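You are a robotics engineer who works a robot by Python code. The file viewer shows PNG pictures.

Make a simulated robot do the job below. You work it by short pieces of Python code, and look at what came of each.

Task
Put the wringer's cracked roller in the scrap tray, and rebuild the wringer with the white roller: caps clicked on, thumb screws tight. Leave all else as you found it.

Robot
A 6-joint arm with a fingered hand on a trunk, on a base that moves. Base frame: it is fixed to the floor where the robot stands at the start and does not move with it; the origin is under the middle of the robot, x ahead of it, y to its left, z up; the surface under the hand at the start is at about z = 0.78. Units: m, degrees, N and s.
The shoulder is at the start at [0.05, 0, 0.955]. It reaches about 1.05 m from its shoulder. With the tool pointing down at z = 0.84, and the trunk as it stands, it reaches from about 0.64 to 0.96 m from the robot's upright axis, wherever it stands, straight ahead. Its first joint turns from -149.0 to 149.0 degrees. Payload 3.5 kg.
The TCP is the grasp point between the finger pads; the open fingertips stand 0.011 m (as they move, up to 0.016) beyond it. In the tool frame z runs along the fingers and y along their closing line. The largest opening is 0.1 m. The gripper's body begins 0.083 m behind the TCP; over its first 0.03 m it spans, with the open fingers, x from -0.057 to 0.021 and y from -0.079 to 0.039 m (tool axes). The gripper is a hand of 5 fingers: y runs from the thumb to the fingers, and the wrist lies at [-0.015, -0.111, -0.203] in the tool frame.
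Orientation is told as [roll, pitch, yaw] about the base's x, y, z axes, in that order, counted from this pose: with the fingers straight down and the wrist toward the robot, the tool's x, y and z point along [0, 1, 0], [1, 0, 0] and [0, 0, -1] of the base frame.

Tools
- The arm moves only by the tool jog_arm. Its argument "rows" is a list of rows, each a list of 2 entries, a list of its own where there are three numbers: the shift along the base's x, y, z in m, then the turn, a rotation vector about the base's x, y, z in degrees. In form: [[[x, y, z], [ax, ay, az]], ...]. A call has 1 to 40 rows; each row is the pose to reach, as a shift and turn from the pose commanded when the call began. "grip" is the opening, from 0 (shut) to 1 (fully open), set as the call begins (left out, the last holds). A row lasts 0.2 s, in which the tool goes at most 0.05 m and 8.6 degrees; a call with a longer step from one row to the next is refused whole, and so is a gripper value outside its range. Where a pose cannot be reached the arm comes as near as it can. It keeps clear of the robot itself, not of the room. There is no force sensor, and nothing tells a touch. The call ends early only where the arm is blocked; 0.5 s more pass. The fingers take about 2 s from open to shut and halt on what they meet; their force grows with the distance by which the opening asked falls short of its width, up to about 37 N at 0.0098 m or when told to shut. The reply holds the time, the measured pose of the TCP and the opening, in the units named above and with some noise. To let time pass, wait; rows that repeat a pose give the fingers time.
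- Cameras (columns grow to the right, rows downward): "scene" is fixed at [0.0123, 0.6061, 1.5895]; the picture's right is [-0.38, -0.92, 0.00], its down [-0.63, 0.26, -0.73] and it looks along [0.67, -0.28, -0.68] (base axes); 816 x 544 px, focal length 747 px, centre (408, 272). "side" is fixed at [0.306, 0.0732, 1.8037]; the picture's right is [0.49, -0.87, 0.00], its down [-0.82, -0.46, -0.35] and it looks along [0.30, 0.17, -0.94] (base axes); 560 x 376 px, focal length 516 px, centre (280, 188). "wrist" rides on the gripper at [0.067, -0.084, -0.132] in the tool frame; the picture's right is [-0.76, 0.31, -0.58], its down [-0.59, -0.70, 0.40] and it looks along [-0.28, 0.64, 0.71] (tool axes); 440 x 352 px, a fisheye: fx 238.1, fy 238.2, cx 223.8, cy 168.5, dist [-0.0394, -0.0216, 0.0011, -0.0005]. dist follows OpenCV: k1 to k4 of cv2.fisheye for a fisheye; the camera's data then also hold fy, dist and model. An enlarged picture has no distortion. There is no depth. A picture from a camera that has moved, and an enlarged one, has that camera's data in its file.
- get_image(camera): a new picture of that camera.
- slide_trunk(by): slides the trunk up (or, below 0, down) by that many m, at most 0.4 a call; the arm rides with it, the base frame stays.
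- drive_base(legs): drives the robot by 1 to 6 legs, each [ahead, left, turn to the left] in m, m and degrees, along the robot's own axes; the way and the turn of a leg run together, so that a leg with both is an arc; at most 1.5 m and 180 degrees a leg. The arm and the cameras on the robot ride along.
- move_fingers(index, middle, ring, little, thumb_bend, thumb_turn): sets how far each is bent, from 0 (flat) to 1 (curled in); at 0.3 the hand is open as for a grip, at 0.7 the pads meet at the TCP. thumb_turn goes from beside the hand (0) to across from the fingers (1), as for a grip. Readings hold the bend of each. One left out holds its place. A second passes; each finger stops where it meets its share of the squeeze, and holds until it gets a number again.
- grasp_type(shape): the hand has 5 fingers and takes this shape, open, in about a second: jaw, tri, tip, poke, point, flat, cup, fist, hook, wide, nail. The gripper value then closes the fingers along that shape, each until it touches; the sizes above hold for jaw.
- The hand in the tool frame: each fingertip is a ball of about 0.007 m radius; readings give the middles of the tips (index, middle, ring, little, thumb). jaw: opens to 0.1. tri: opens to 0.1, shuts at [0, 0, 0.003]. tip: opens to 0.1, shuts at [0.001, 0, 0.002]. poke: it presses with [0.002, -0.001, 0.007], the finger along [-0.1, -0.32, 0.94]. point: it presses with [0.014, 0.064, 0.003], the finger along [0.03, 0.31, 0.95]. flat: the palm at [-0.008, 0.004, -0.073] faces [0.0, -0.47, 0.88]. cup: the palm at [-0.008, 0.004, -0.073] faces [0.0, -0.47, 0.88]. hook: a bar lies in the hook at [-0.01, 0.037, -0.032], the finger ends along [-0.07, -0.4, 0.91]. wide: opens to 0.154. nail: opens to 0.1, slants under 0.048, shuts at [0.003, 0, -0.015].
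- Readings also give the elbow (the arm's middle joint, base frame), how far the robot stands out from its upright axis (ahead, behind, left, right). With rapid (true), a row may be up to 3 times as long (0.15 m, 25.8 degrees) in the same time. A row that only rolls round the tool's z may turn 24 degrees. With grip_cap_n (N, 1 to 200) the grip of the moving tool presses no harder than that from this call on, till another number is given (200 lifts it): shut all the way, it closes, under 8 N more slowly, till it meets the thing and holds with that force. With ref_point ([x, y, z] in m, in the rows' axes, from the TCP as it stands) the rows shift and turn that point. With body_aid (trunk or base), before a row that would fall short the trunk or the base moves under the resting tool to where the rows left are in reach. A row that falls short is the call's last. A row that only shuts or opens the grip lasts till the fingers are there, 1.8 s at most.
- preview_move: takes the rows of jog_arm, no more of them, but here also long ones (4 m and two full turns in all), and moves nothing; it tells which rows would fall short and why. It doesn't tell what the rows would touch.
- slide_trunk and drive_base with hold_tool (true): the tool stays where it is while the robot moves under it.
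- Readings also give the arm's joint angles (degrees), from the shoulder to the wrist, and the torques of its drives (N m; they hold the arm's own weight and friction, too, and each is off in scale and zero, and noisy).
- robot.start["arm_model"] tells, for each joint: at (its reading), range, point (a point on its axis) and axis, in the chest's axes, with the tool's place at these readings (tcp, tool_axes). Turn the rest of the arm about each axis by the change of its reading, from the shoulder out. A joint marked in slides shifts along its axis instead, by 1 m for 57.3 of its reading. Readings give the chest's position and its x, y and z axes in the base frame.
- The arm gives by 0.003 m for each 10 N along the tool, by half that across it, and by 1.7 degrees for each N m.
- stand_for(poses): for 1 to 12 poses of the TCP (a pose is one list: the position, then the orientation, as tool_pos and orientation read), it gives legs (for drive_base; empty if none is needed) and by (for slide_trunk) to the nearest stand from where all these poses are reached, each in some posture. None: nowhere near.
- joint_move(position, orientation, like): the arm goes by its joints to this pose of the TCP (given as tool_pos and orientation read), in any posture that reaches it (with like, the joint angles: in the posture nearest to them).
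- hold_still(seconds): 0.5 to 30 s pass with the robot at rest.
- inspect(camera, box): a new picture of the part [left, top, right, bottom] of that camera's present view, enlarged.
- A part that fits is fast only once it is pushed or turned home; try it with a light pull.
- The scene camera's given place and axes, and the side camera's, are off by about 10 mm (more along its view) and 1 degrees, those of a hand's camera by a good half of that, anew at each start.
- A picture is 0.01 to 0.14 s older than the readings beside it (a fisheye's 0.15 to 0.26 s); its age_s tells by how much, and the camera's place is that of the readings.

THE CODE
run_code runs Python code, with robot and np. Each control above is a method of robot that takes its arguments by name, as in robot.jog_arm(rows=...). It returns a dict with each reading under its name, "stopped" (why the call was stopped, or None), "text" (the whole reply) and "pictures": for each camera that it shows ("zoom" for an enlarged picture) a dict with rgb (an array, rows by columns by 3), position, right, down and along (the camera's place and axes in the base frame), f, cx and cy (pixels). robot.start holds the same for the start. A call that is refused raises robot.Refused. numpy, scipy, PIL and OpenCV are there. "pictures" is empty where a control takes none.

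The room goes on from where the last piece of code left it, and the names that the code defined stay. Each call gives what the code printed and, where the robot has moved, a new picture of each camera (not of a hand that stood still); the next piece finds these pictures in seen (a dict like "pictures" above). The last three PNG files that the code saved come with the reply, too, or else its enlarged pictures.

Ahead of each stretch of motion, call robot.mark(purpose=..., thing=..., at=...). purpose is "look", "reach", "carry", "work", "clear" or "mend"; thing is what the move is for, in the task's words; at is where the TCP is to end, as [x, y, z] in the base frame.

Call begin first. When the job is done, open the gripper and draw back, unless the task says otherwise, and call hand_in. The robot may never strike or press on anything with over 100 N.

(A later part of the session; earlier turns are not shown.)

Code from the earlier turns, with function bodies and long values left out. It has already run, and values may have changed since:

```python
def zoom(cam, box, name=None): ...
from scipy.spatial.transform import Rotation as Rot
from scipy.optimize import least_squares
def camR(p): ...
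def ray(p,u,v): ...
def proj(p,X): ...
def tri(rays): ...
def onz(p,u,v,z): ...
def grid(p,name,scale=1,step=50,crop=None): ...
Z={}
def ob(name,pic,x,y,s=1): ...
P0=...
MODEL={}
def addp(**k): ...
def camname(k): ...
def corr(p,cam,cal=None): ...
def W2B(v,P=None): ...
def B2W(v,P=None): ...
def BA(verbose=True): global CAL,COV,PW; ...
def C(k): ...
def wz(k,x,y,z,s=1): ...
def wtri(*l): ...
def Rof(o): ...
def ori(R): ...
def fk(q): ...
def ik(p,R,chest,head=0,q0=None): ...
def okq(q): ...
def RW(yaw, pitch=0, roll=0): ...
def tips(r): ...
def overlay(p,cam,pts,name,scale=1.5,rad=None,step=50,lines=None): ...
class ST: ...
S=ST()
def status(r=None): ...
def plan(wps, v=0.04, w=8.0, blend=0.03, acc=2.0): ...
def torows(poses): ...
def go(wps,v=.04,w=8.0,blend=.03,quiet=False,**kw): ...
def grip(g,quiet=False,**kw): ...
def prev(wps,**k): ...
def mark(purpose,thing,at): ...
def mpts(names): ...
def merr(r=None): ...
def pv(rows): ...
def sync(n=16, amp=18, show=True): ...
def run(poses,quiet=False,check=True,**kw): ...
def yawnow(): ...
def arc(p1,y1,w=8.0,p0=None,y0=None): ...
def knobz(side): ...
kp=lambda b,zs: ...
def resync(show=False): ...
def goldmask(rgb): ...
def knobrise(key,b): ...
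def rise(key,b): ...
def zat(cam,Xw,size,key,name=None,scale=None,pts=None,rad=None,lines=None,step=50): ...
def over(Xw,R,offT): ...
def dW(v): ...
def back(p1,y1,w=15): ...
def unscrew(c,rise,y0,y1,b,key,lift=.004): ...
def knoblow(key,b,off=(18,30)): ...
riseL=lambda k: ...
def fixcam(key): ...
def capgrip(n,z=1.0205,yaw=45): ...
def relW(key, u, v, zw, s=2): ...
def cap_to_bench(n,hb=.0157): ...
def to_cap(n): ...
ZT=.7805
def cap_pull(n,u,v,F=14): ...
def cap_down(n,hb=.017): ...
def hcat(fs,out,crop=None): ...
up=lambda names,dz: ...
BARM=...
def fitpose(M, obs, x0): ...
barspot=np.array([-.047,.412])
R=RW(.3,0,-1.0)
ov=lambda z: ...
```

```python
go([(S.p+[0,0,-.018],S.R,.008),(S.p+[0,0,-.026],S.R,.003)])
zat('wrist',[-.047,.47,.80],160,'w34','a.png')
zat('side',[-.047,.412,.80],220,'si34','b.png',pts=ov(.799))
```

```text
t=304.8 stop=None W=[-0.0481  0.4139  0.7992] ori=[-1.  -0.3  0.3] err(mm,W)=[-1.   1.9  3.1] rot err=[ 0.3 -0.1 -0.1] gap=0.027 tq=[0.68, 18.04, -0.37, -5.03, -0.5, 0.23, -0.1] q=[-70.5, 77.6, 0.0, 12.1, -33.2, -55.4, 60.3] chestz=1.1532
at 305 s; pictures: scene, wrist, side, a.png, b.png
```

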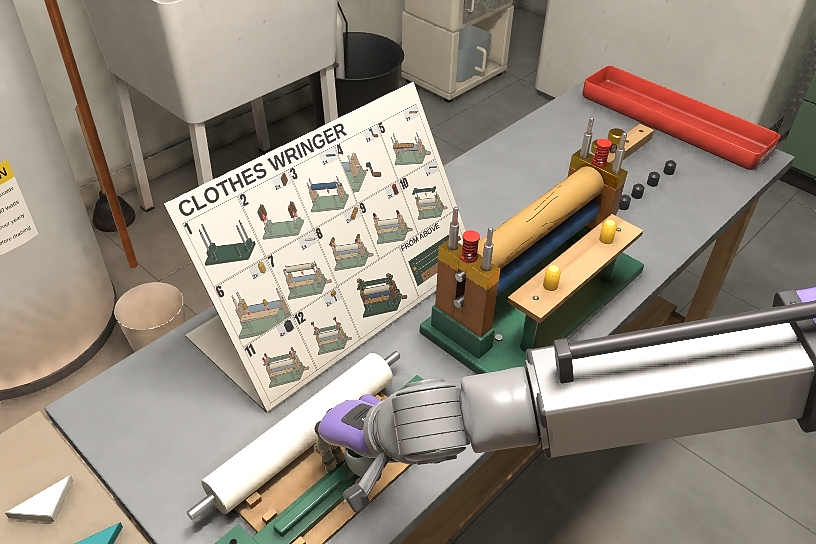

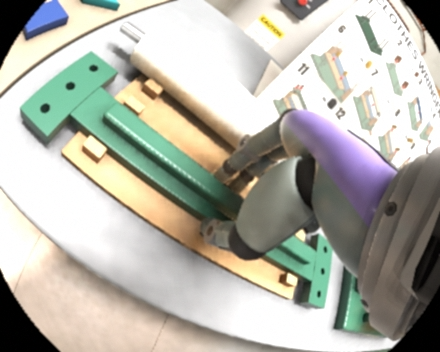

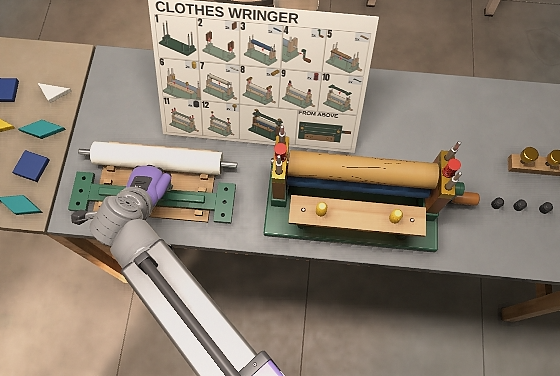

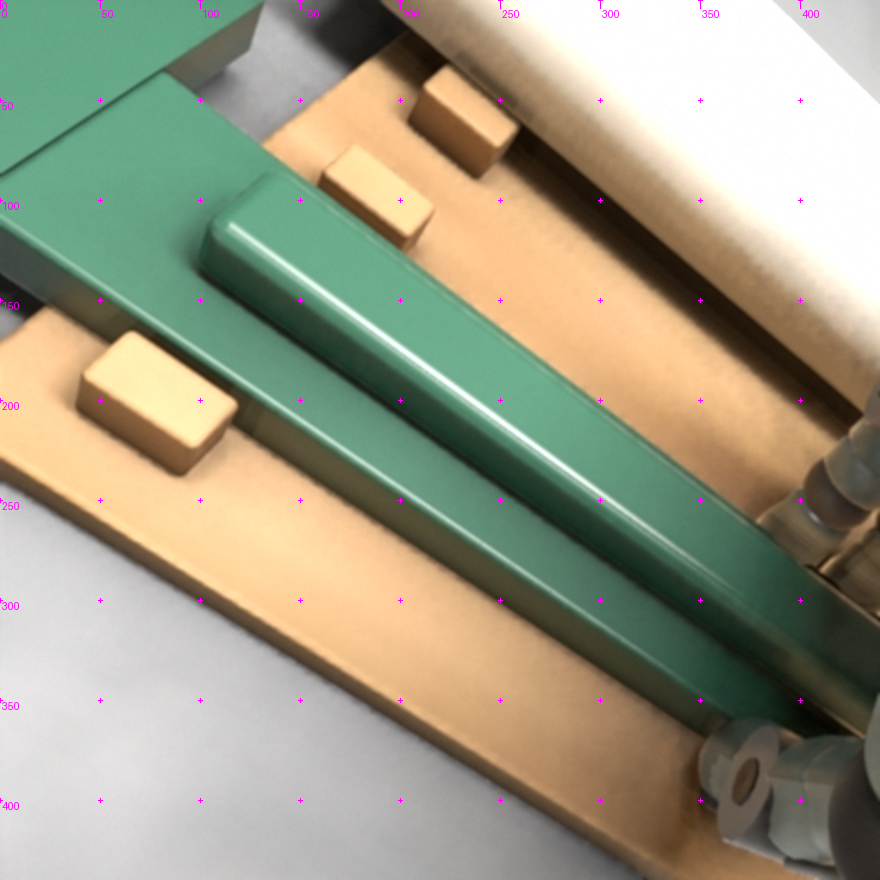

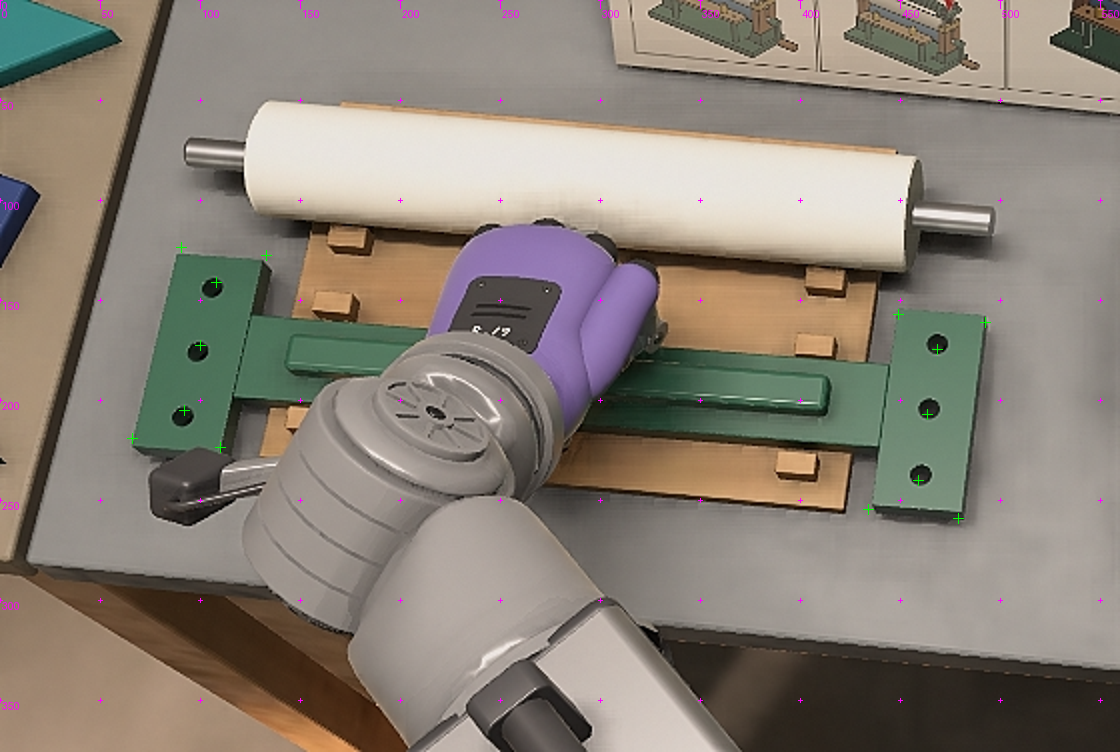

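```python
barB=(S.p.copy(),S.R.copy(),S.r)
mark('clear','top bar',S.p+[0,0,.08])
grip(.46)
zat('side',[-.047,.412,.80],220,'si35','b.png',pts=ov(.799))
def onplane(k,u,v,s,tp,tR,axis,val):
    o,d=ray(C(k),u/s,v/s); o=tR.T@(o-tp); d=tR.T@d; return o+d*(val-o[axis])/d[axis]
tp,tR=Z['w23']['tp'],Z['w23']['tR']
for n,u,v,x in (('iMCP',533,318,.010),('iPIP',483,506,.018),('itip',455,633,.008),('mMCP',487,265,-.009),('mPIP',395,462,0),('tbase',820,255,0),('tMCP',830,418,0),('tIP',787,552,.01),('ttip',707,615,0),('palm1',600,340,.015),('palm2',700,315,.015),('palm3',760,268,.015),('rtip',665,395,-.024),('rDIP',595,387,-.024)):
    print(n,onplane('sc23',u,v,1.5,tp,tR,0,x))
tp,tR=Z['w30']['tp'],Z['w30']['tR']
print('ringPIP',onplane('sc30',600,107,1.5,tp,tR,0,-.018))
tp,tR=Z['wB_RN']['tp'],Z['wB_RN']['tR']
print('ringPIP',onplane('sc28',577,185,1.5,tp,tR,0,-.018))
```

```text
t=306.3 stop=None W=[-0.0483  0.4118  0.799 ] ori=[-1.  -0.1  0.3] err(mm,W)=[-1.2 -0.1  2.9] rot err=[ 0.2  0.1 -0.1] gap=0.0481 tq=[-0.14, 17.66, 0.02, -4.11, -0.71, 0.41, 0.13] q=[-70.4, 77.5, 0.0, 12.2, -33.0, -55.4, 60.2] chestz=1.153
iMCP [ 0.01    0.0282 -0.0782]
iPIP [ 0.018   0.0324 -0.0359]
itip [0.008  0.0286 0.004 ]
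mMCP [-0.009   0.0347 -0.0805]
mPIP [ 0.      0.0486 -0.0362]
tbase [ 0.     -0.0353 -0.0882]
tMCP [ 0.     -0.0478 -0.0479]
tIP [ 0.01   -0.0425 -0.0192]
ttip [ 0.     -0.0322  0.0041]
palm1 [ 0.015   0.0141 -0.0757]
palm2 [ 0.015  -0.0064 -0.0819]
palm3 [ 0.015  -0.0168 -0.0932]
rtip [-0.024  -0.0182 -0.0396]
rDIP [-0.024  -0.0016 -0.0416]
ringPIP [-0.018   0.0217 -0.0403]
ringPIP [-0.018   0.0243 -0.0397]
at 306 s; pictures: scene, wrist, side, b.png
```

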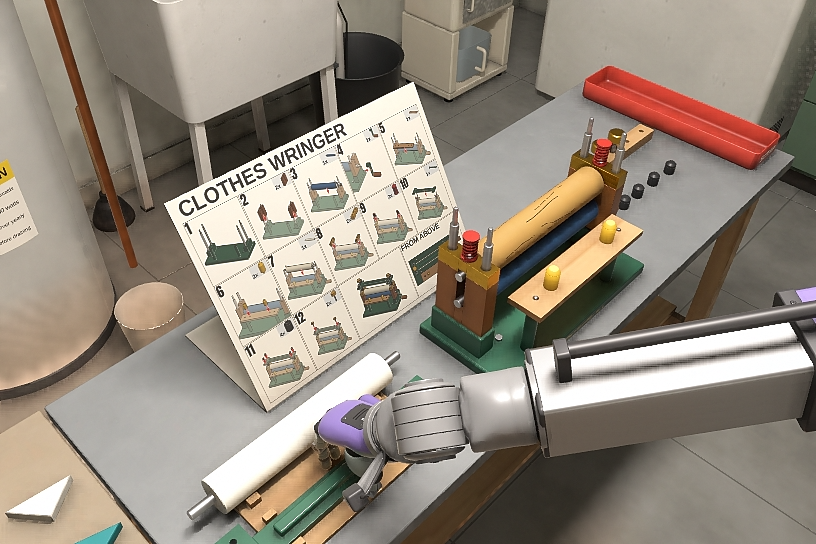

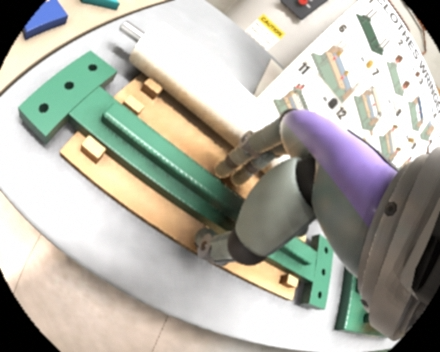

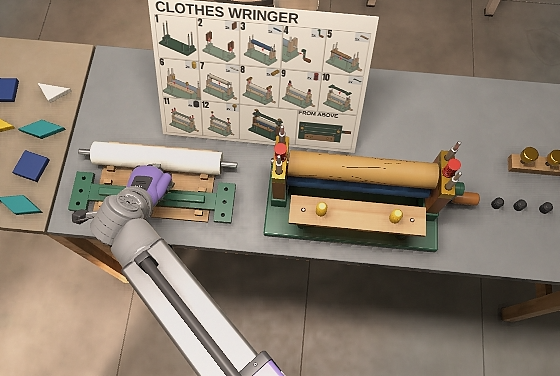

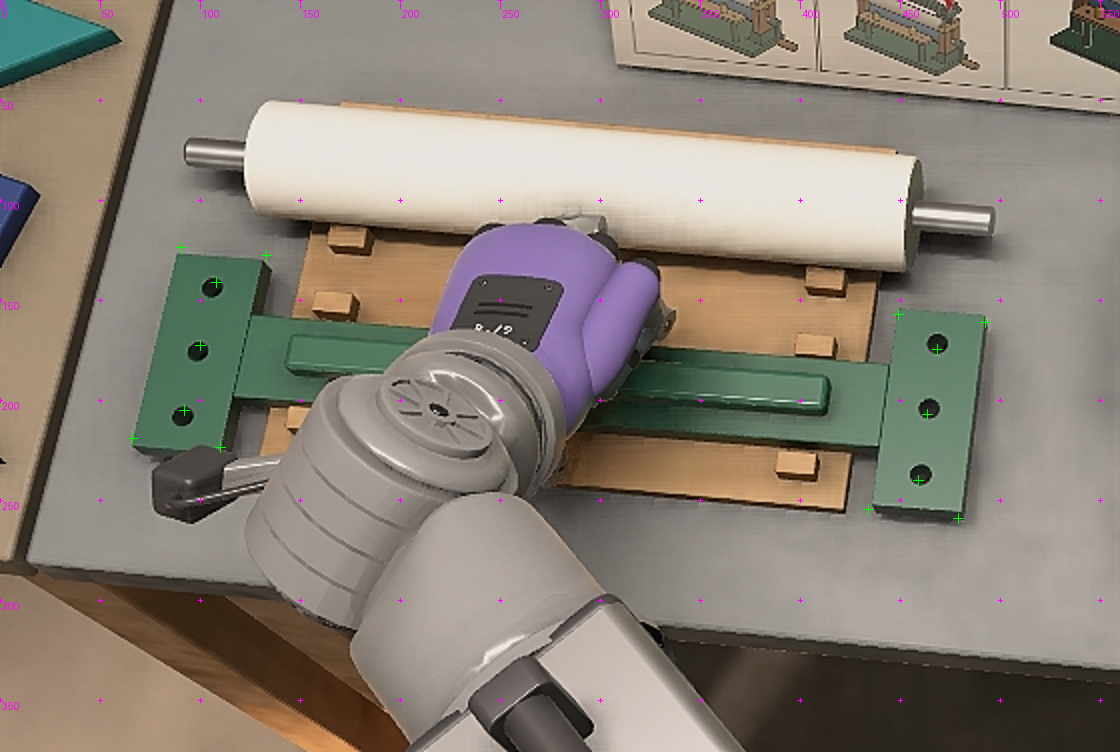

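```python
TH=28
RB=RW(0,0,TH); print('tool z in W',B2W(RB[:,2])-B2W([0,0,0]),'tool x',B2W(RB[:,0])-B2W([0,0,0]))
blkT=np.array([0,0,.003])
def blkgrip(a,b,z): return over([a,b,z],RB,blkT)
go([(S.p+[0,0,.075],RW(0),.03)],quiet=True)
mark('reach','left bearing block',blkgrip(0,.1502,.945))
go([(W2B([-.045,.39,1.0]),RW(0,0,10)),(blkgrip(-.01,.24,1.07),RB),(blkgrip(0,.1502,1.07),RB),(blkgrip(0,.1502,.985),RB,.02)],v=.045,blend=.04,grip=1.0)
resync(True)
BLK={'on':[-.0417,.0117,0],'in':[-.0417,-.0117,0],'of':[.0417,.0117,0],'if':[.0417,-.0117,0]}
zat('wrist',[0,.15,.97],200,'w36','a.png',pts=np.r_[mpts(['blkL_on','blkL_in','blkL_of','blkL_if','pLF','pLN']),tips(S.r)])
zat('scene',[0,.15,1.0],200,'sc36','b.png',pts=tips(S.r),rad=.007)
zat('side',[0,.15,1.0],140,'si36','c.png',pts=tips(S.r),rad=.007)
print(B2W(tips(S.r)))
```

```text
tool z in W [-0.      0.4695 -0.8829] tool x [0.     0.8829 0.4695]
t=311.0 stop=None W=[-0.0007  0.1498  0.9894] ori=[28.2 -0.1  0.2] err(mm,W)=[-0.7  1.   1.8] rot err=[ 0.2 -0.   0.2] gap=0.0999 tq=[-0.77, 16.37, 0.31, -0.24, 0.16, 0.93, 0.11] q=[-38.3, 90.9, 0.0, 2.6, 16.7, -48.0, 18.1] chestz=1.1526
resync [-0.   0.1  0.5] [ 0.2 -0.   0.2]
[[ 0.0542  0.1574  0.9938]
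 [ 0.0564  0.1441  0.9821]
 [-0.0183  0.109   1.0153]
 [-0.017   0.0985  1.0169]
 [-0.0591  0.1508  0.9868]]
at 311 s; pictures: scene, wrist, side, a.png, b.png, c.png
```

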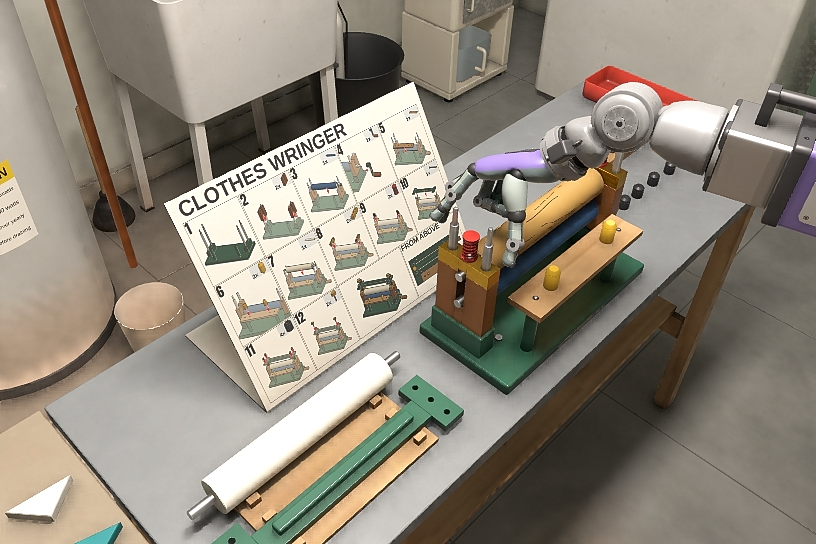

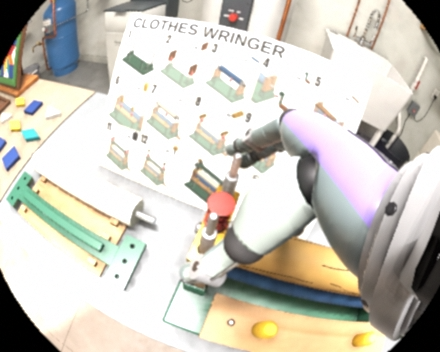

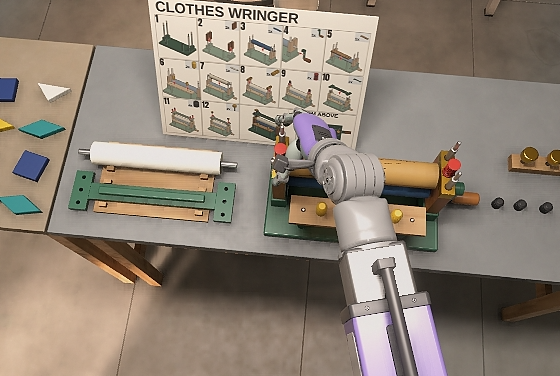

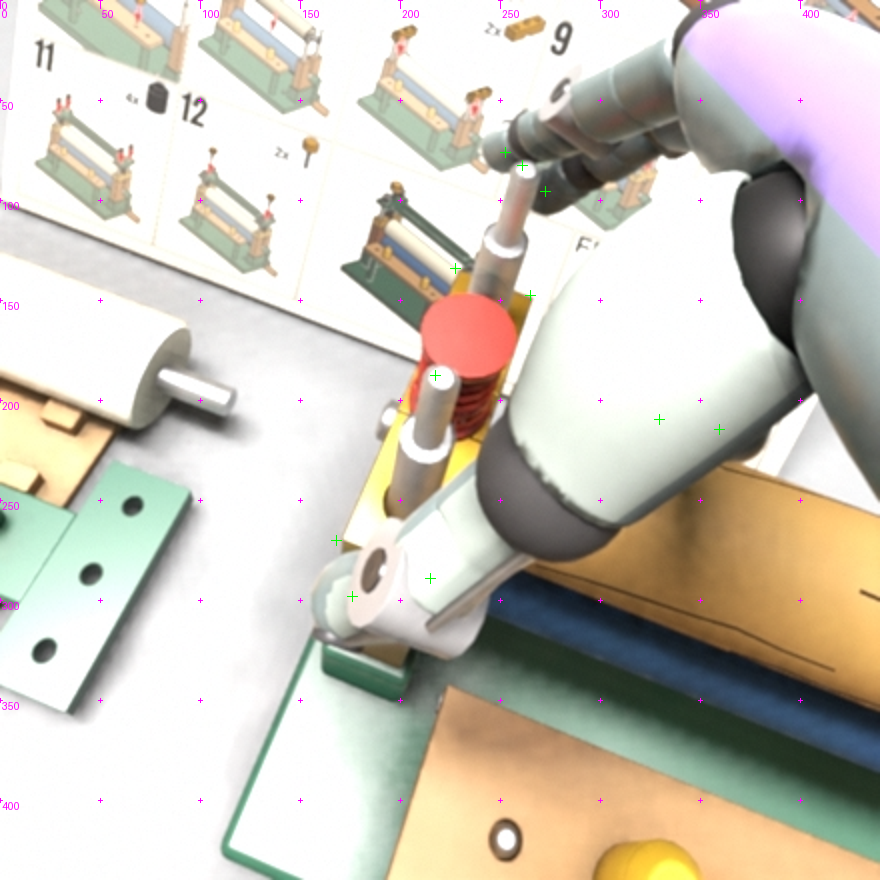

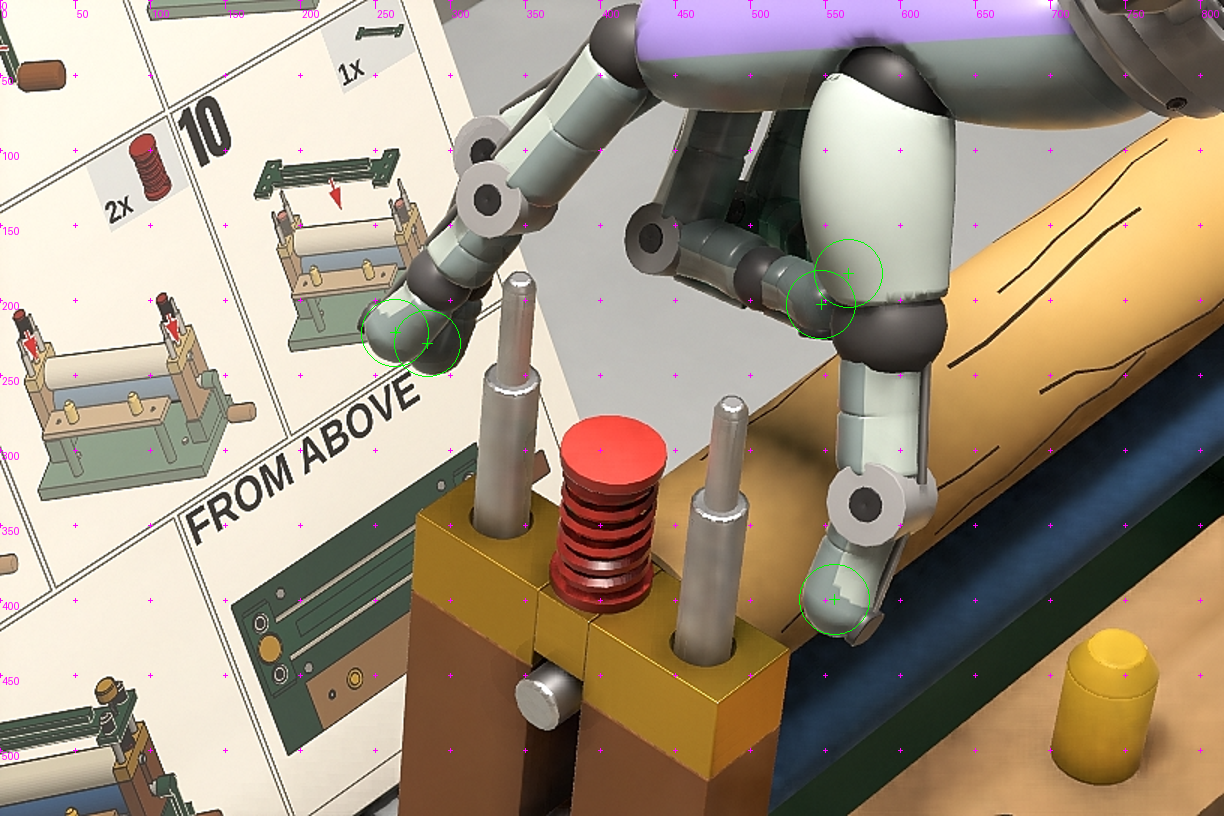

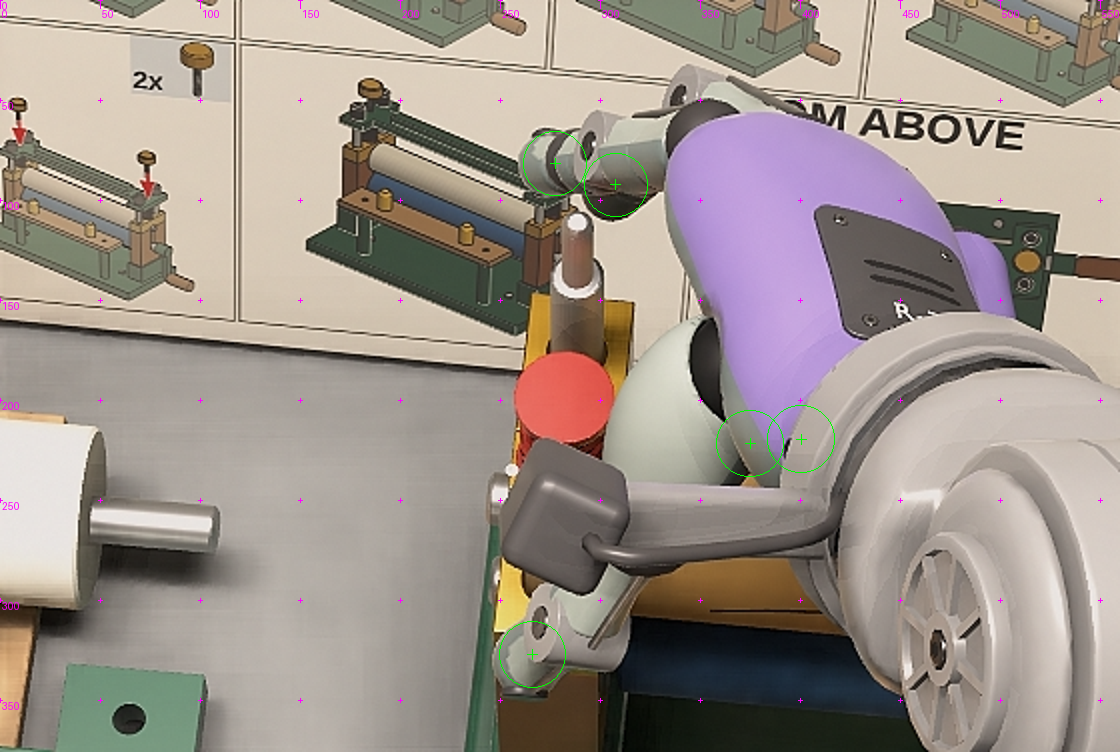

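```python
go([(blkgrip(.0005,.1498,.960),RB,.012),(blkgrip(.0005,.1498,.9442),RB,.005)])
zat('wrist',[0,.15,.96],200,'w37','a.png',pts=np.r_[mpts(['blkL_on','blkL_in','blkL_of','blkL_if','pLF','pLN']),tips(S.r)])
zat('scene',[0,.15,.97],200,'sc37','b.png',pts=tips(S.r),rad=.007)
zat('side',[0,.15,.97],140,'si37','c.png',pts=tips(S.r),rad=.007)
print(B2W(tips(S.r)))
```

```text
t=312.6 stop=None W=[0.0006 0.1491 0.9487] ori=[28.2  0.1 -0.4] err(mm,W)=[0.1 0.7 1.9] rot err=[ 0.1  0.2 -0.4] gap=0.0999 tq=[0.21, 16.99, -0.17, -2.78, 0.16, 0.96, 0.15] q=[-38.3, 86.4, 0.0, 2.7, 17.4, -43.6, 17.0] chestz=1.1526
[[ 0.0555  0.1561  0.9529]
 [ 0.0575  0.1427  0.9412]
 [-0.0175  0.1084  0.9746]
 [-0.0162  0.0979  0.9763]
 [-0.0578  0.1507  0.9463]]
at 313 s; pictures: scene, wrist, side, a.png, b.png, c.png
```

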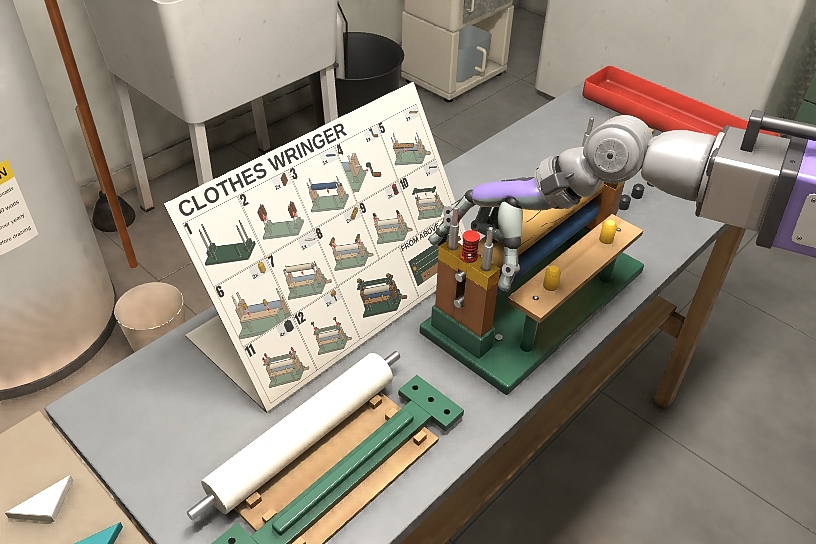

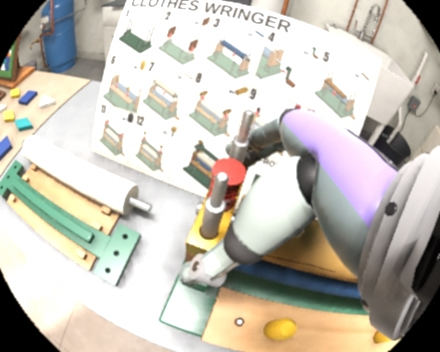

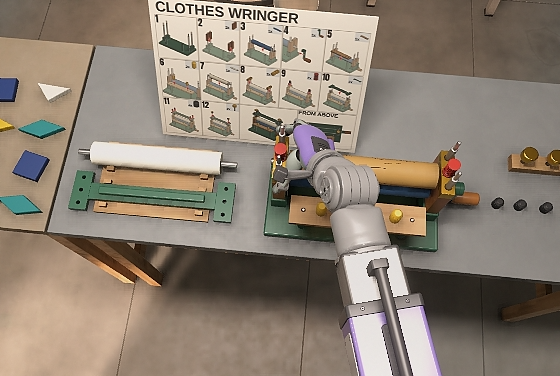

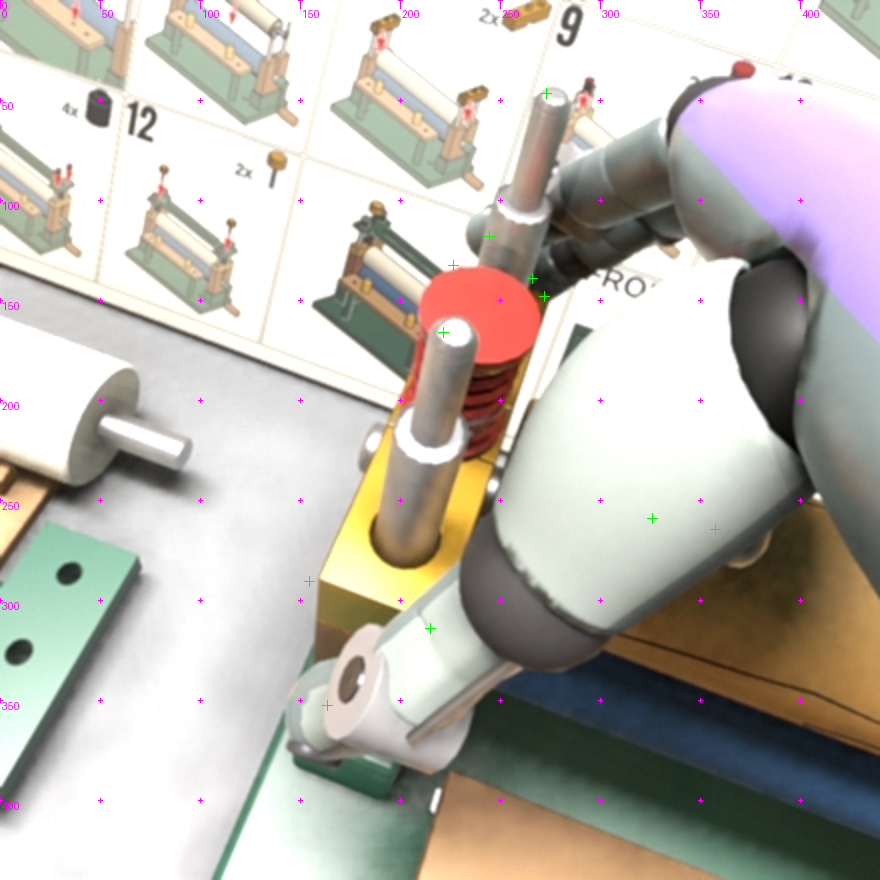

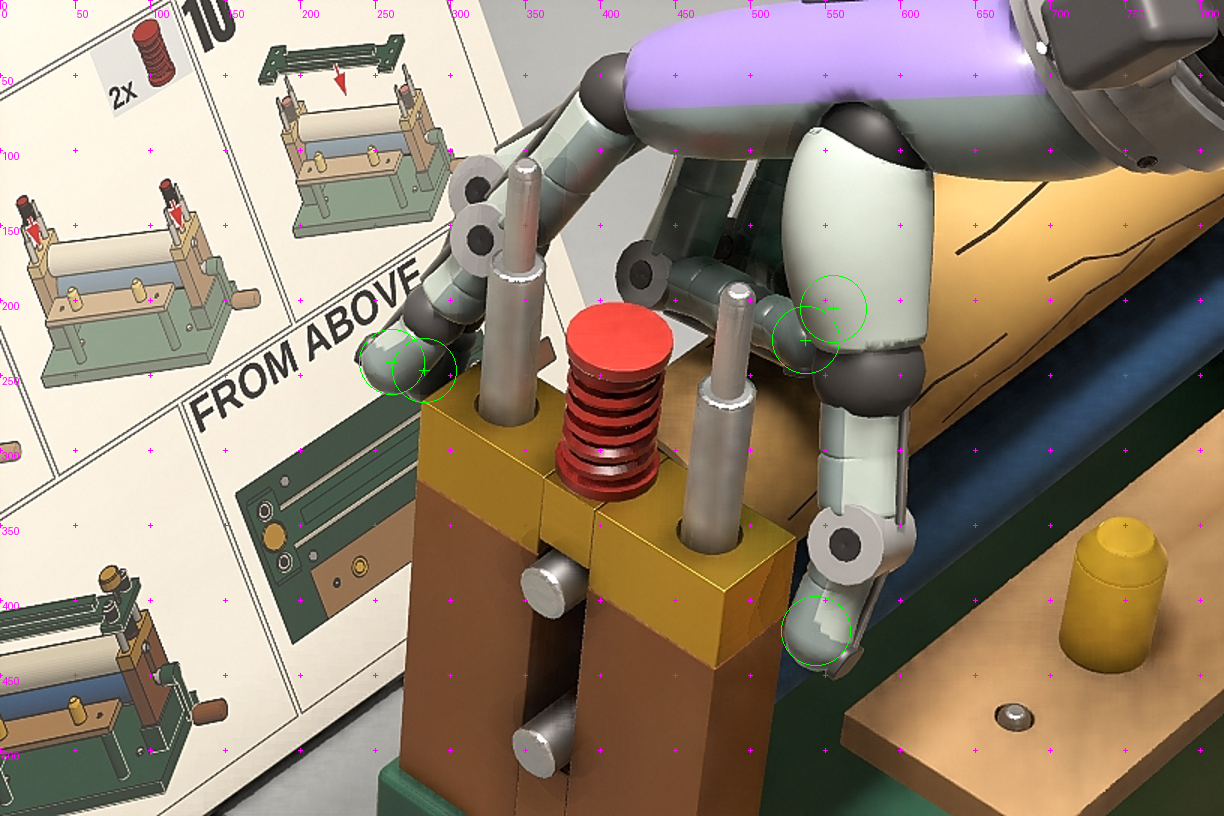

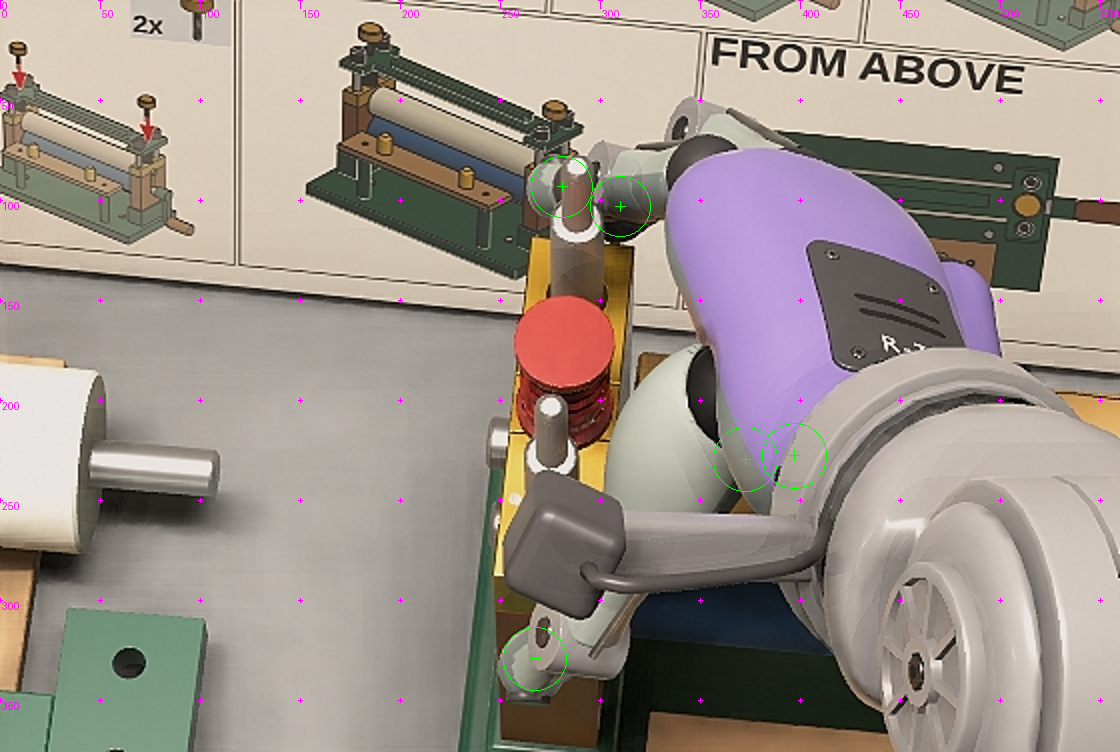

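```python
mark('work','left bearing block',blkgrip(0,.1502,1.04))
run([(S.p+[0,0,-.0014],RB)]*5,grip=.6,grip_cap_n=20); print(B2W(tips(S.r)),S.r['fingertips'])
blkG={'L':(S.p.copy(),S.r)}
zat('wrist',[0,.15,.96],200,'wKL',None)
go([(S.p+[0,0,.012],RB,.004)]); print(S.r['fingertips'])
bn=['blkL_on','blkL_in','blkL_of','blkL_if']
zat('wrist',[0,.15,.97],200,'w38','a.png',pts=up(bn,.012))
zat('scene',[0,.15,.97],200,'sc38','b.png',pts=up(bn,.012))
```

```text
t=314.1 stop=None W=[0.0002 0.1478 0.9466] ori=[28.3 -0.2 -0.3] err(mm,W)=[-0.3 -0.6  1.2] rot err=[ 0.4 -0.1 -0.3] gap=0.0816 tq=[-0.14, 15.49, 0.72, -4.59, 0.39, 0.47, 0.0] q=[-38.2, 86.2, 0.0, 2.6, 17.6, -43.4, 16.8] chestz=1.1526
[[ 0.0482  0.1565  0.9492]
 [ 0.0468  0.1408  0.9394]
 [-0.0193  0.1049  0.9768]
 [-0.0171  0.0937  0.9822]
 [-0.0461  0.1499  0.9443]] [[0.009, 0.0479, 0.0021], [-0.0095, 0.0466, 0.0032], [-0.0235, -0.0192, -0.047], [-0.0308, -0.0169, -0.0571], [0.0006, -0.0463, 0.0028]]
t=315.3 stop=None W=[-0.0001  0.1488  0.9556] ori=[28.2  0.  -0.4] err(mm,W)=[-0.6  0.4 -1.8] rot err=[ 0.2  0.1 -0.4] gap=0.0812 tq=[-0.58, 18.68, 0.64, -3.68, 0.55, 1.04, 0.07] q=[-38.2, 87.3, 0.0, 2.6, 17.2, -44.5, 17.3] chestz=1.1526
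[[0.0093, 0.0469, 0.002], [-0.0095, 0.0466, 0.0032], [-0.0234, -0.0198, -0.0553], [-0.0322, -0.0171, -0.0618], [-0.0007, -0.0465, 0.0037]]
at 315 s; pictures: scene, wrist, side, a.png, b.png
```

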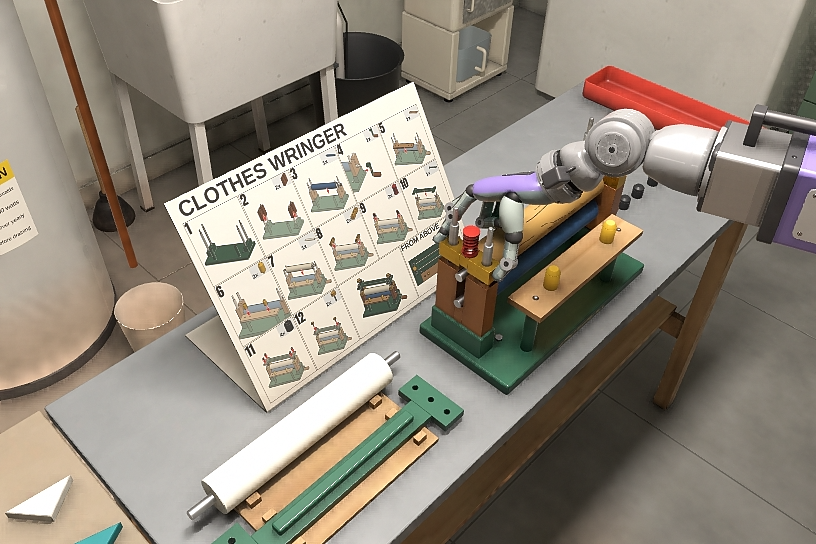

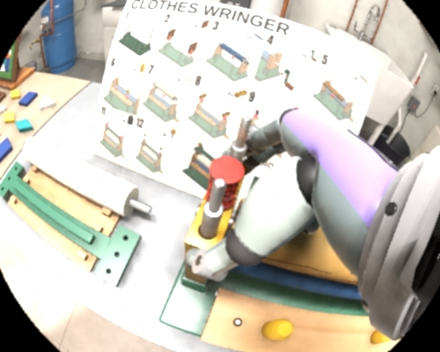

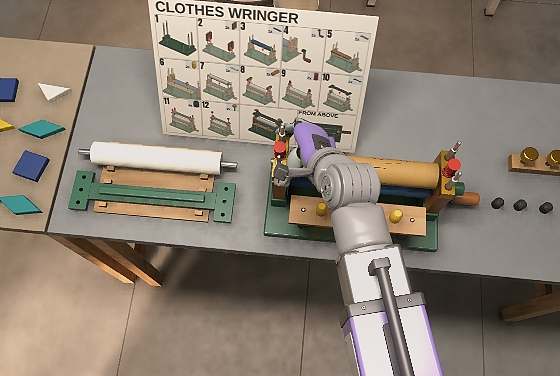

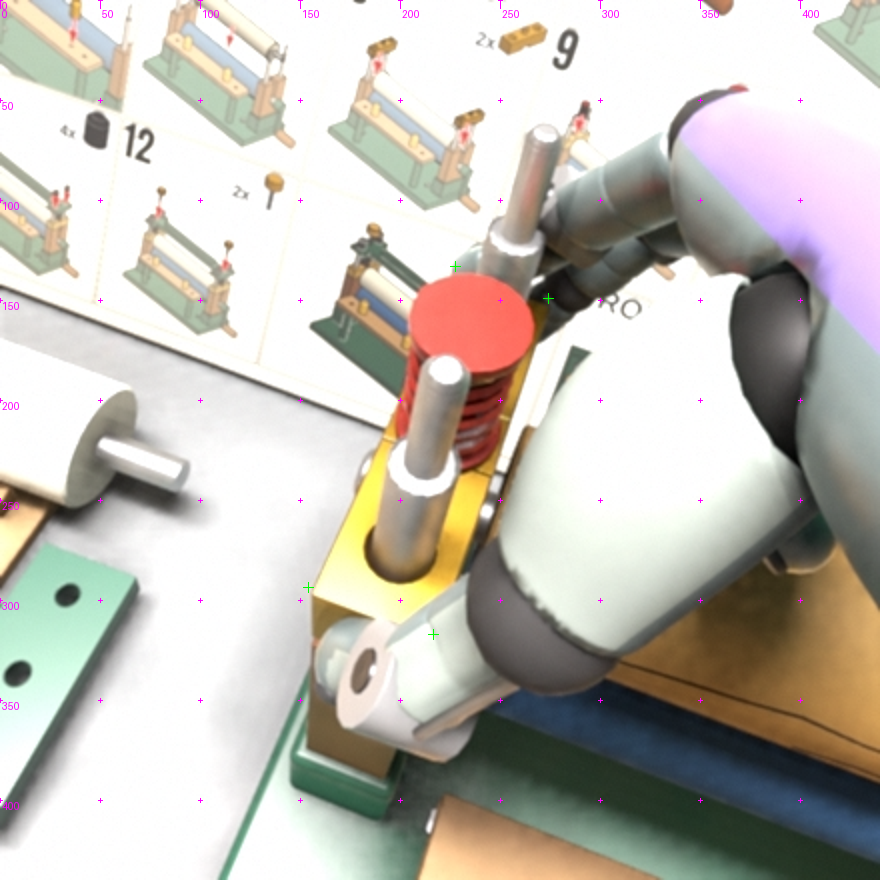

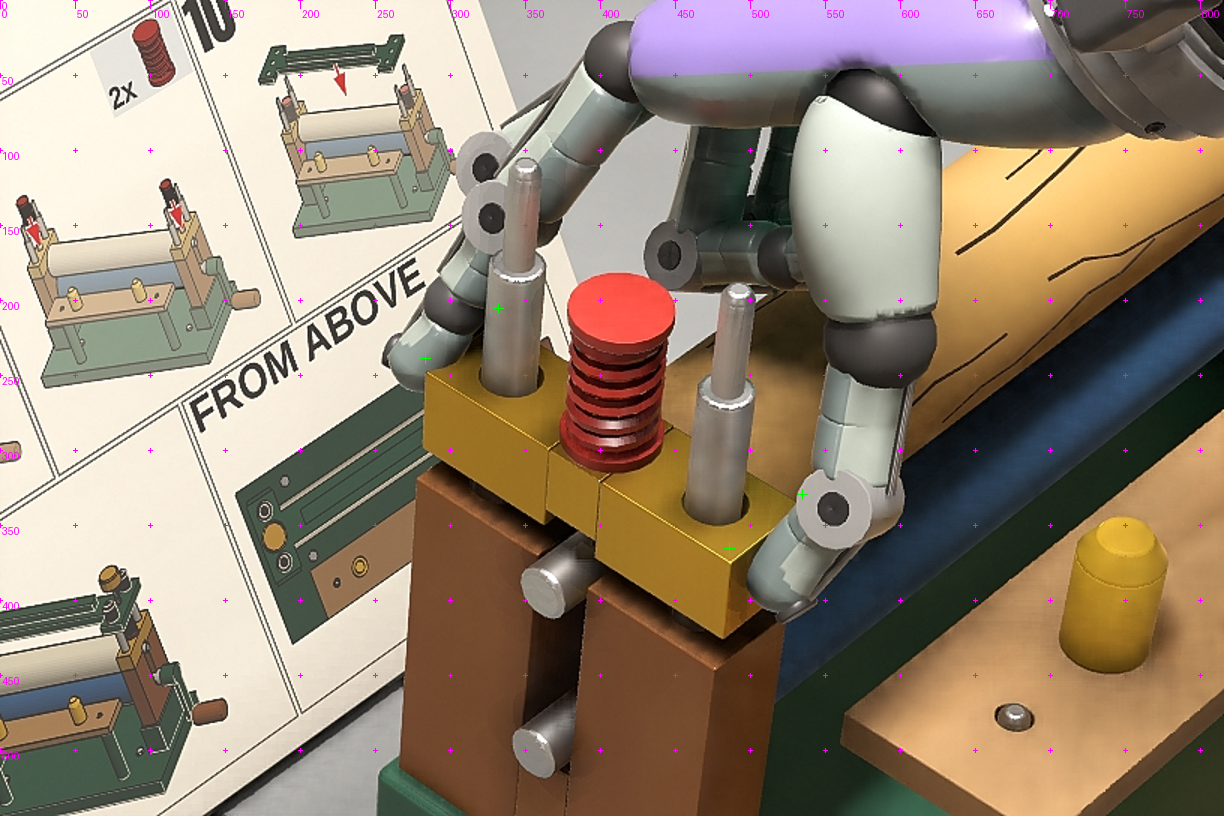

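```python
BS={'L':[-.08,-.43],'R':[-.08,-.30]}
BN={'L':'left bearing block','R':'right bearing block'}
hblk=.0135
def blk_out(s):
    b=.1502 if s=='L' else -.1502; p=S.p.copy(); p[2]=1.055
    tgt=blkgrip(*BS[s],ZT+hblk)
    mark('carry',BN[s],tgt)
    go([(p,RB,.010),(p+[0,0,.025],RB,.02),(blkgrip(-.06,BS[s][1]+.02,1.075),RB,.04),(tgt+[0,0,.10],RB,.035),(tgt+[0,0,.012],RB,.02)],blend=.04)
    resync(True)
    pts=lambda z:W2B([np.array(v)+[*BS[s],z] for v in BLK.values()])
    zat('wrist',[*BS[s],.82],200,'wH'+s,'a.png',pts=np.r_[pts(ZT+.022+.012)])
    zat('scene',[*BS[s],.82],160,'scH'+s,'b.png',pts=np.r_[pts(ZT+.022+.012),pts(ZT+.012)])
blk_out('L')
```

```text
t=322.8 stop=None W=[-0.0797 -0.4301  0.81  ] ori=[28.3  0.  -0.4] err(mm,W)=[0.3 1.3 1.4] rot err=[ 0.3  0.1 -0.4] gap=0.0781 tq=[0.52, 19.62, 0.42, -7.94, 1.22, -0.01, 0.13] q=[22.7, 74.4, 0.0, 9.1, 47.6, -70.5, -51.3] chestz=1.1536
resync [-0.   0.1 -0.3] [ 0.3  0.1 -0.4]
at 323 s; pictures: scene, wrist, side, a.png, b.png
```

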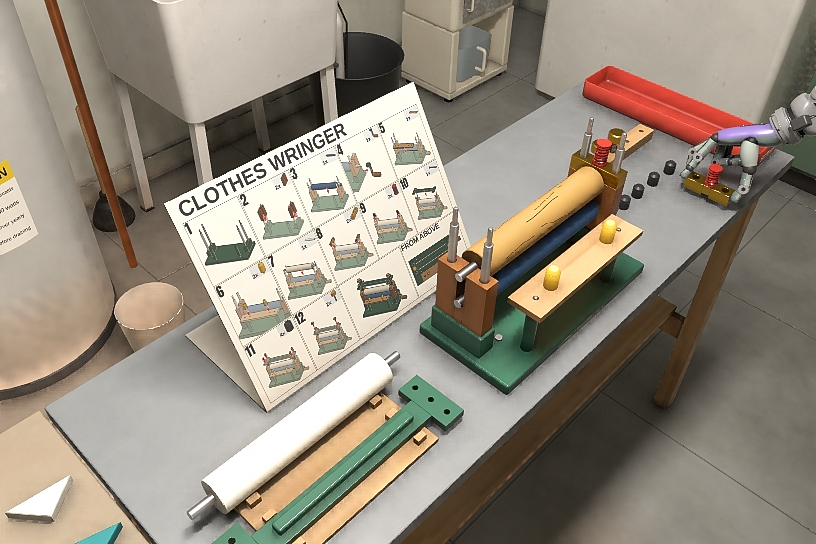

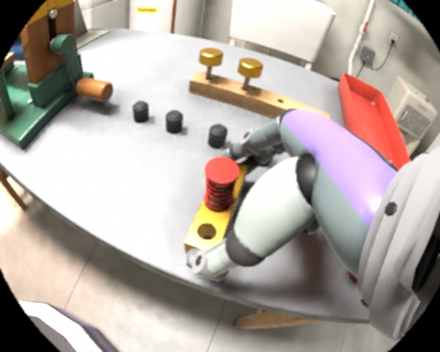

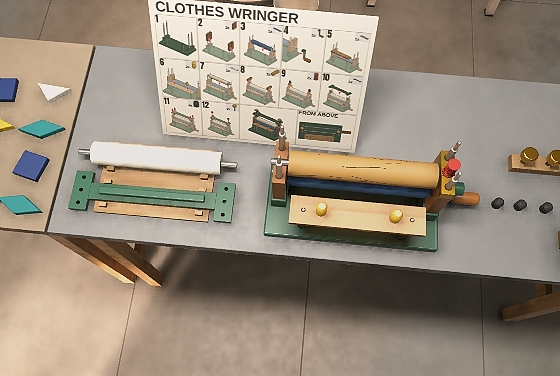

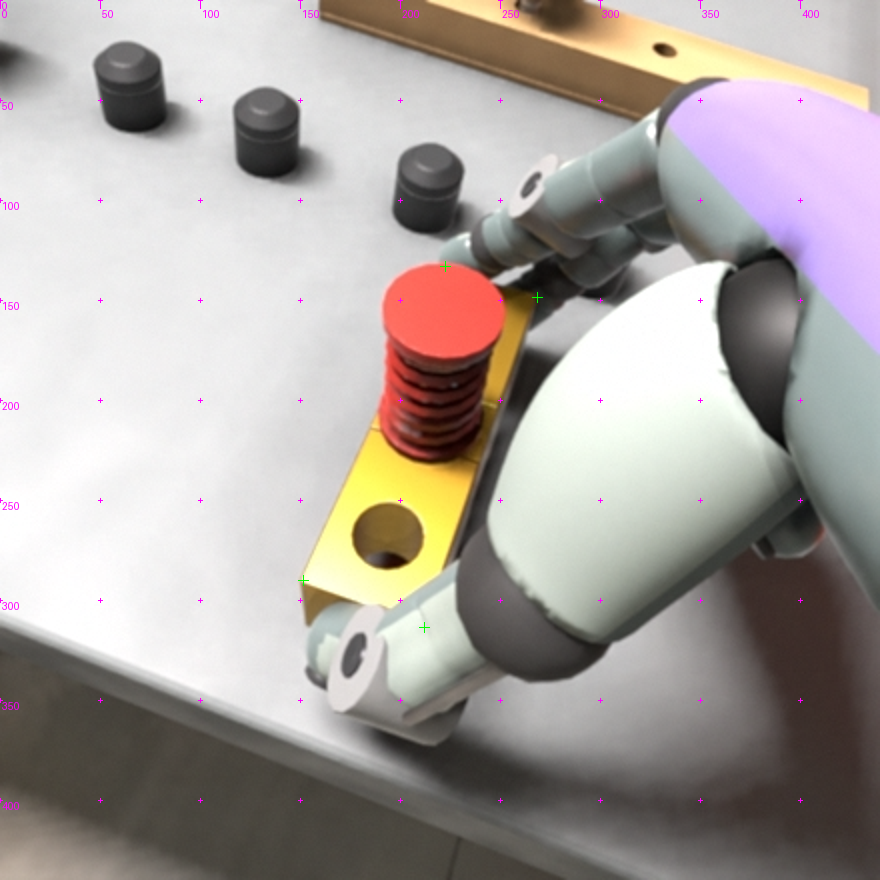

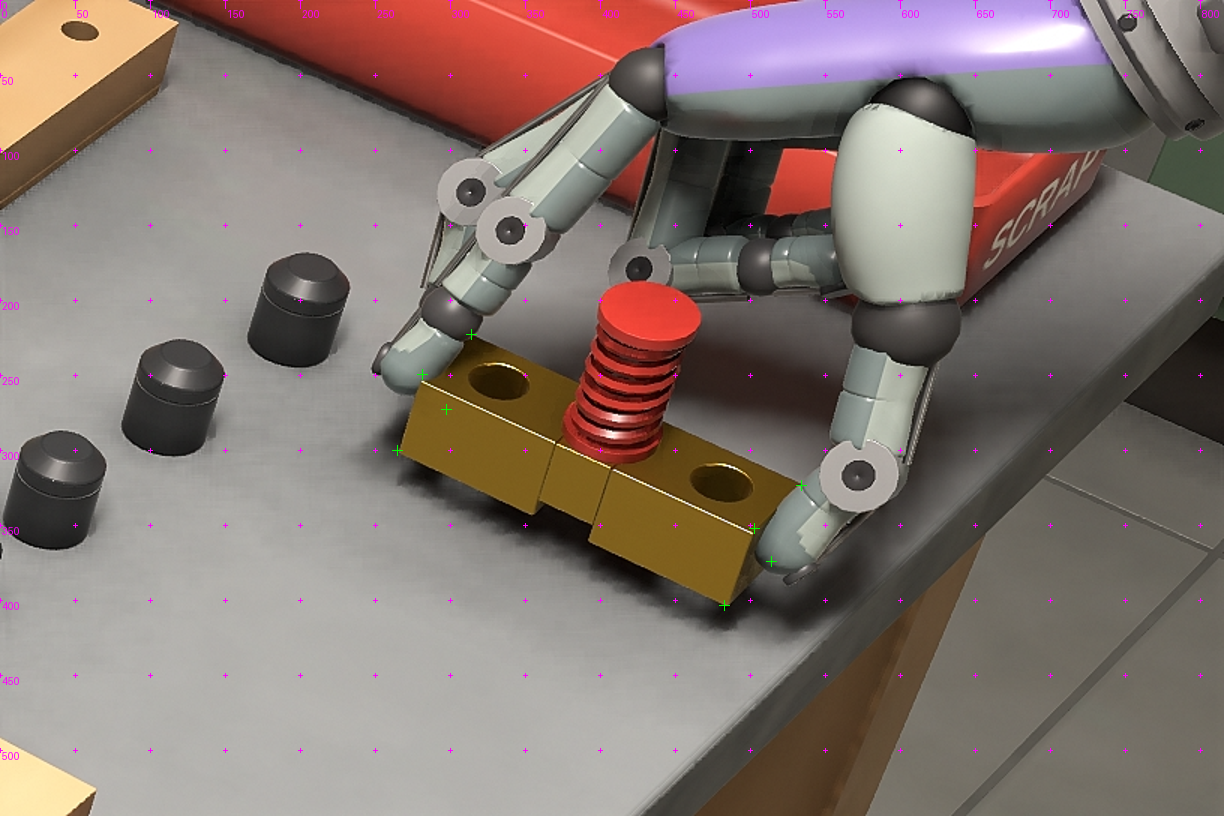

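```python
blkB={}
def blk_set(s,dz=-.0125):
    go([(S.p+[0,0,dz],RB,.004)])
    blkB[s]=(S.p.copy(),S.r)
    pts=lambda z:W2B([np.array(v)+[*BS[s],z] for v in BLK.values()])
    zat('scene',[*BS[s],.81],160,'scS0'+s,'c.png',pts=np.r_[pts(ZT+.022),pts(ZT)])
    mark('clear',BN[s],S.p+[0,0,.1])
    grip(1.0)
    zat('wrist',[*BS[s],.81],200,'wS'+s,'a.png',pts=pts(ZT+.022))
    zat('scene',[*BS[s],.81],160,'scS'+s,'b.png',pts=np.r_[pts(ZT+.022),pts(ZT)])
blk_set('L')
```

```text
t=323.9 stop=None W=[-0.0801 -0.4334  0.7991] ori=[27.5 -0.3  0. ] err(mm,W)=[-0.1 -2.1  3.2] rot err=[-0.3 -0.5  0. ] gap=0.0781 tq=[-0.54, 16.63, 0.23, -8.39, 0.44, -0.33, 0.04] q=[22.7, 73.5, 0.0, 9.3, 47.5, -69.7, -52.6] chestz=1.1537
t=326.3 stop=None W=[-0.0808 -0.4298  0.7962] ori=[27.6 -0.1  0.1] err(mm,W)=[-0.8  1.5  0.3] rot err=[-0.3 -0.3  0.1] gap=0.0994 tq=[-0.34, 18.79, 0.47, -8.0, 0.79, -0.13, 0.1] q=[22.5, 73.3, 0.0, 9.3, 47.4, -69.5, -52.5] chestz=1.1536
at 326 s; pictures: scene, wrist, side, c.png, a.png, b.png
```

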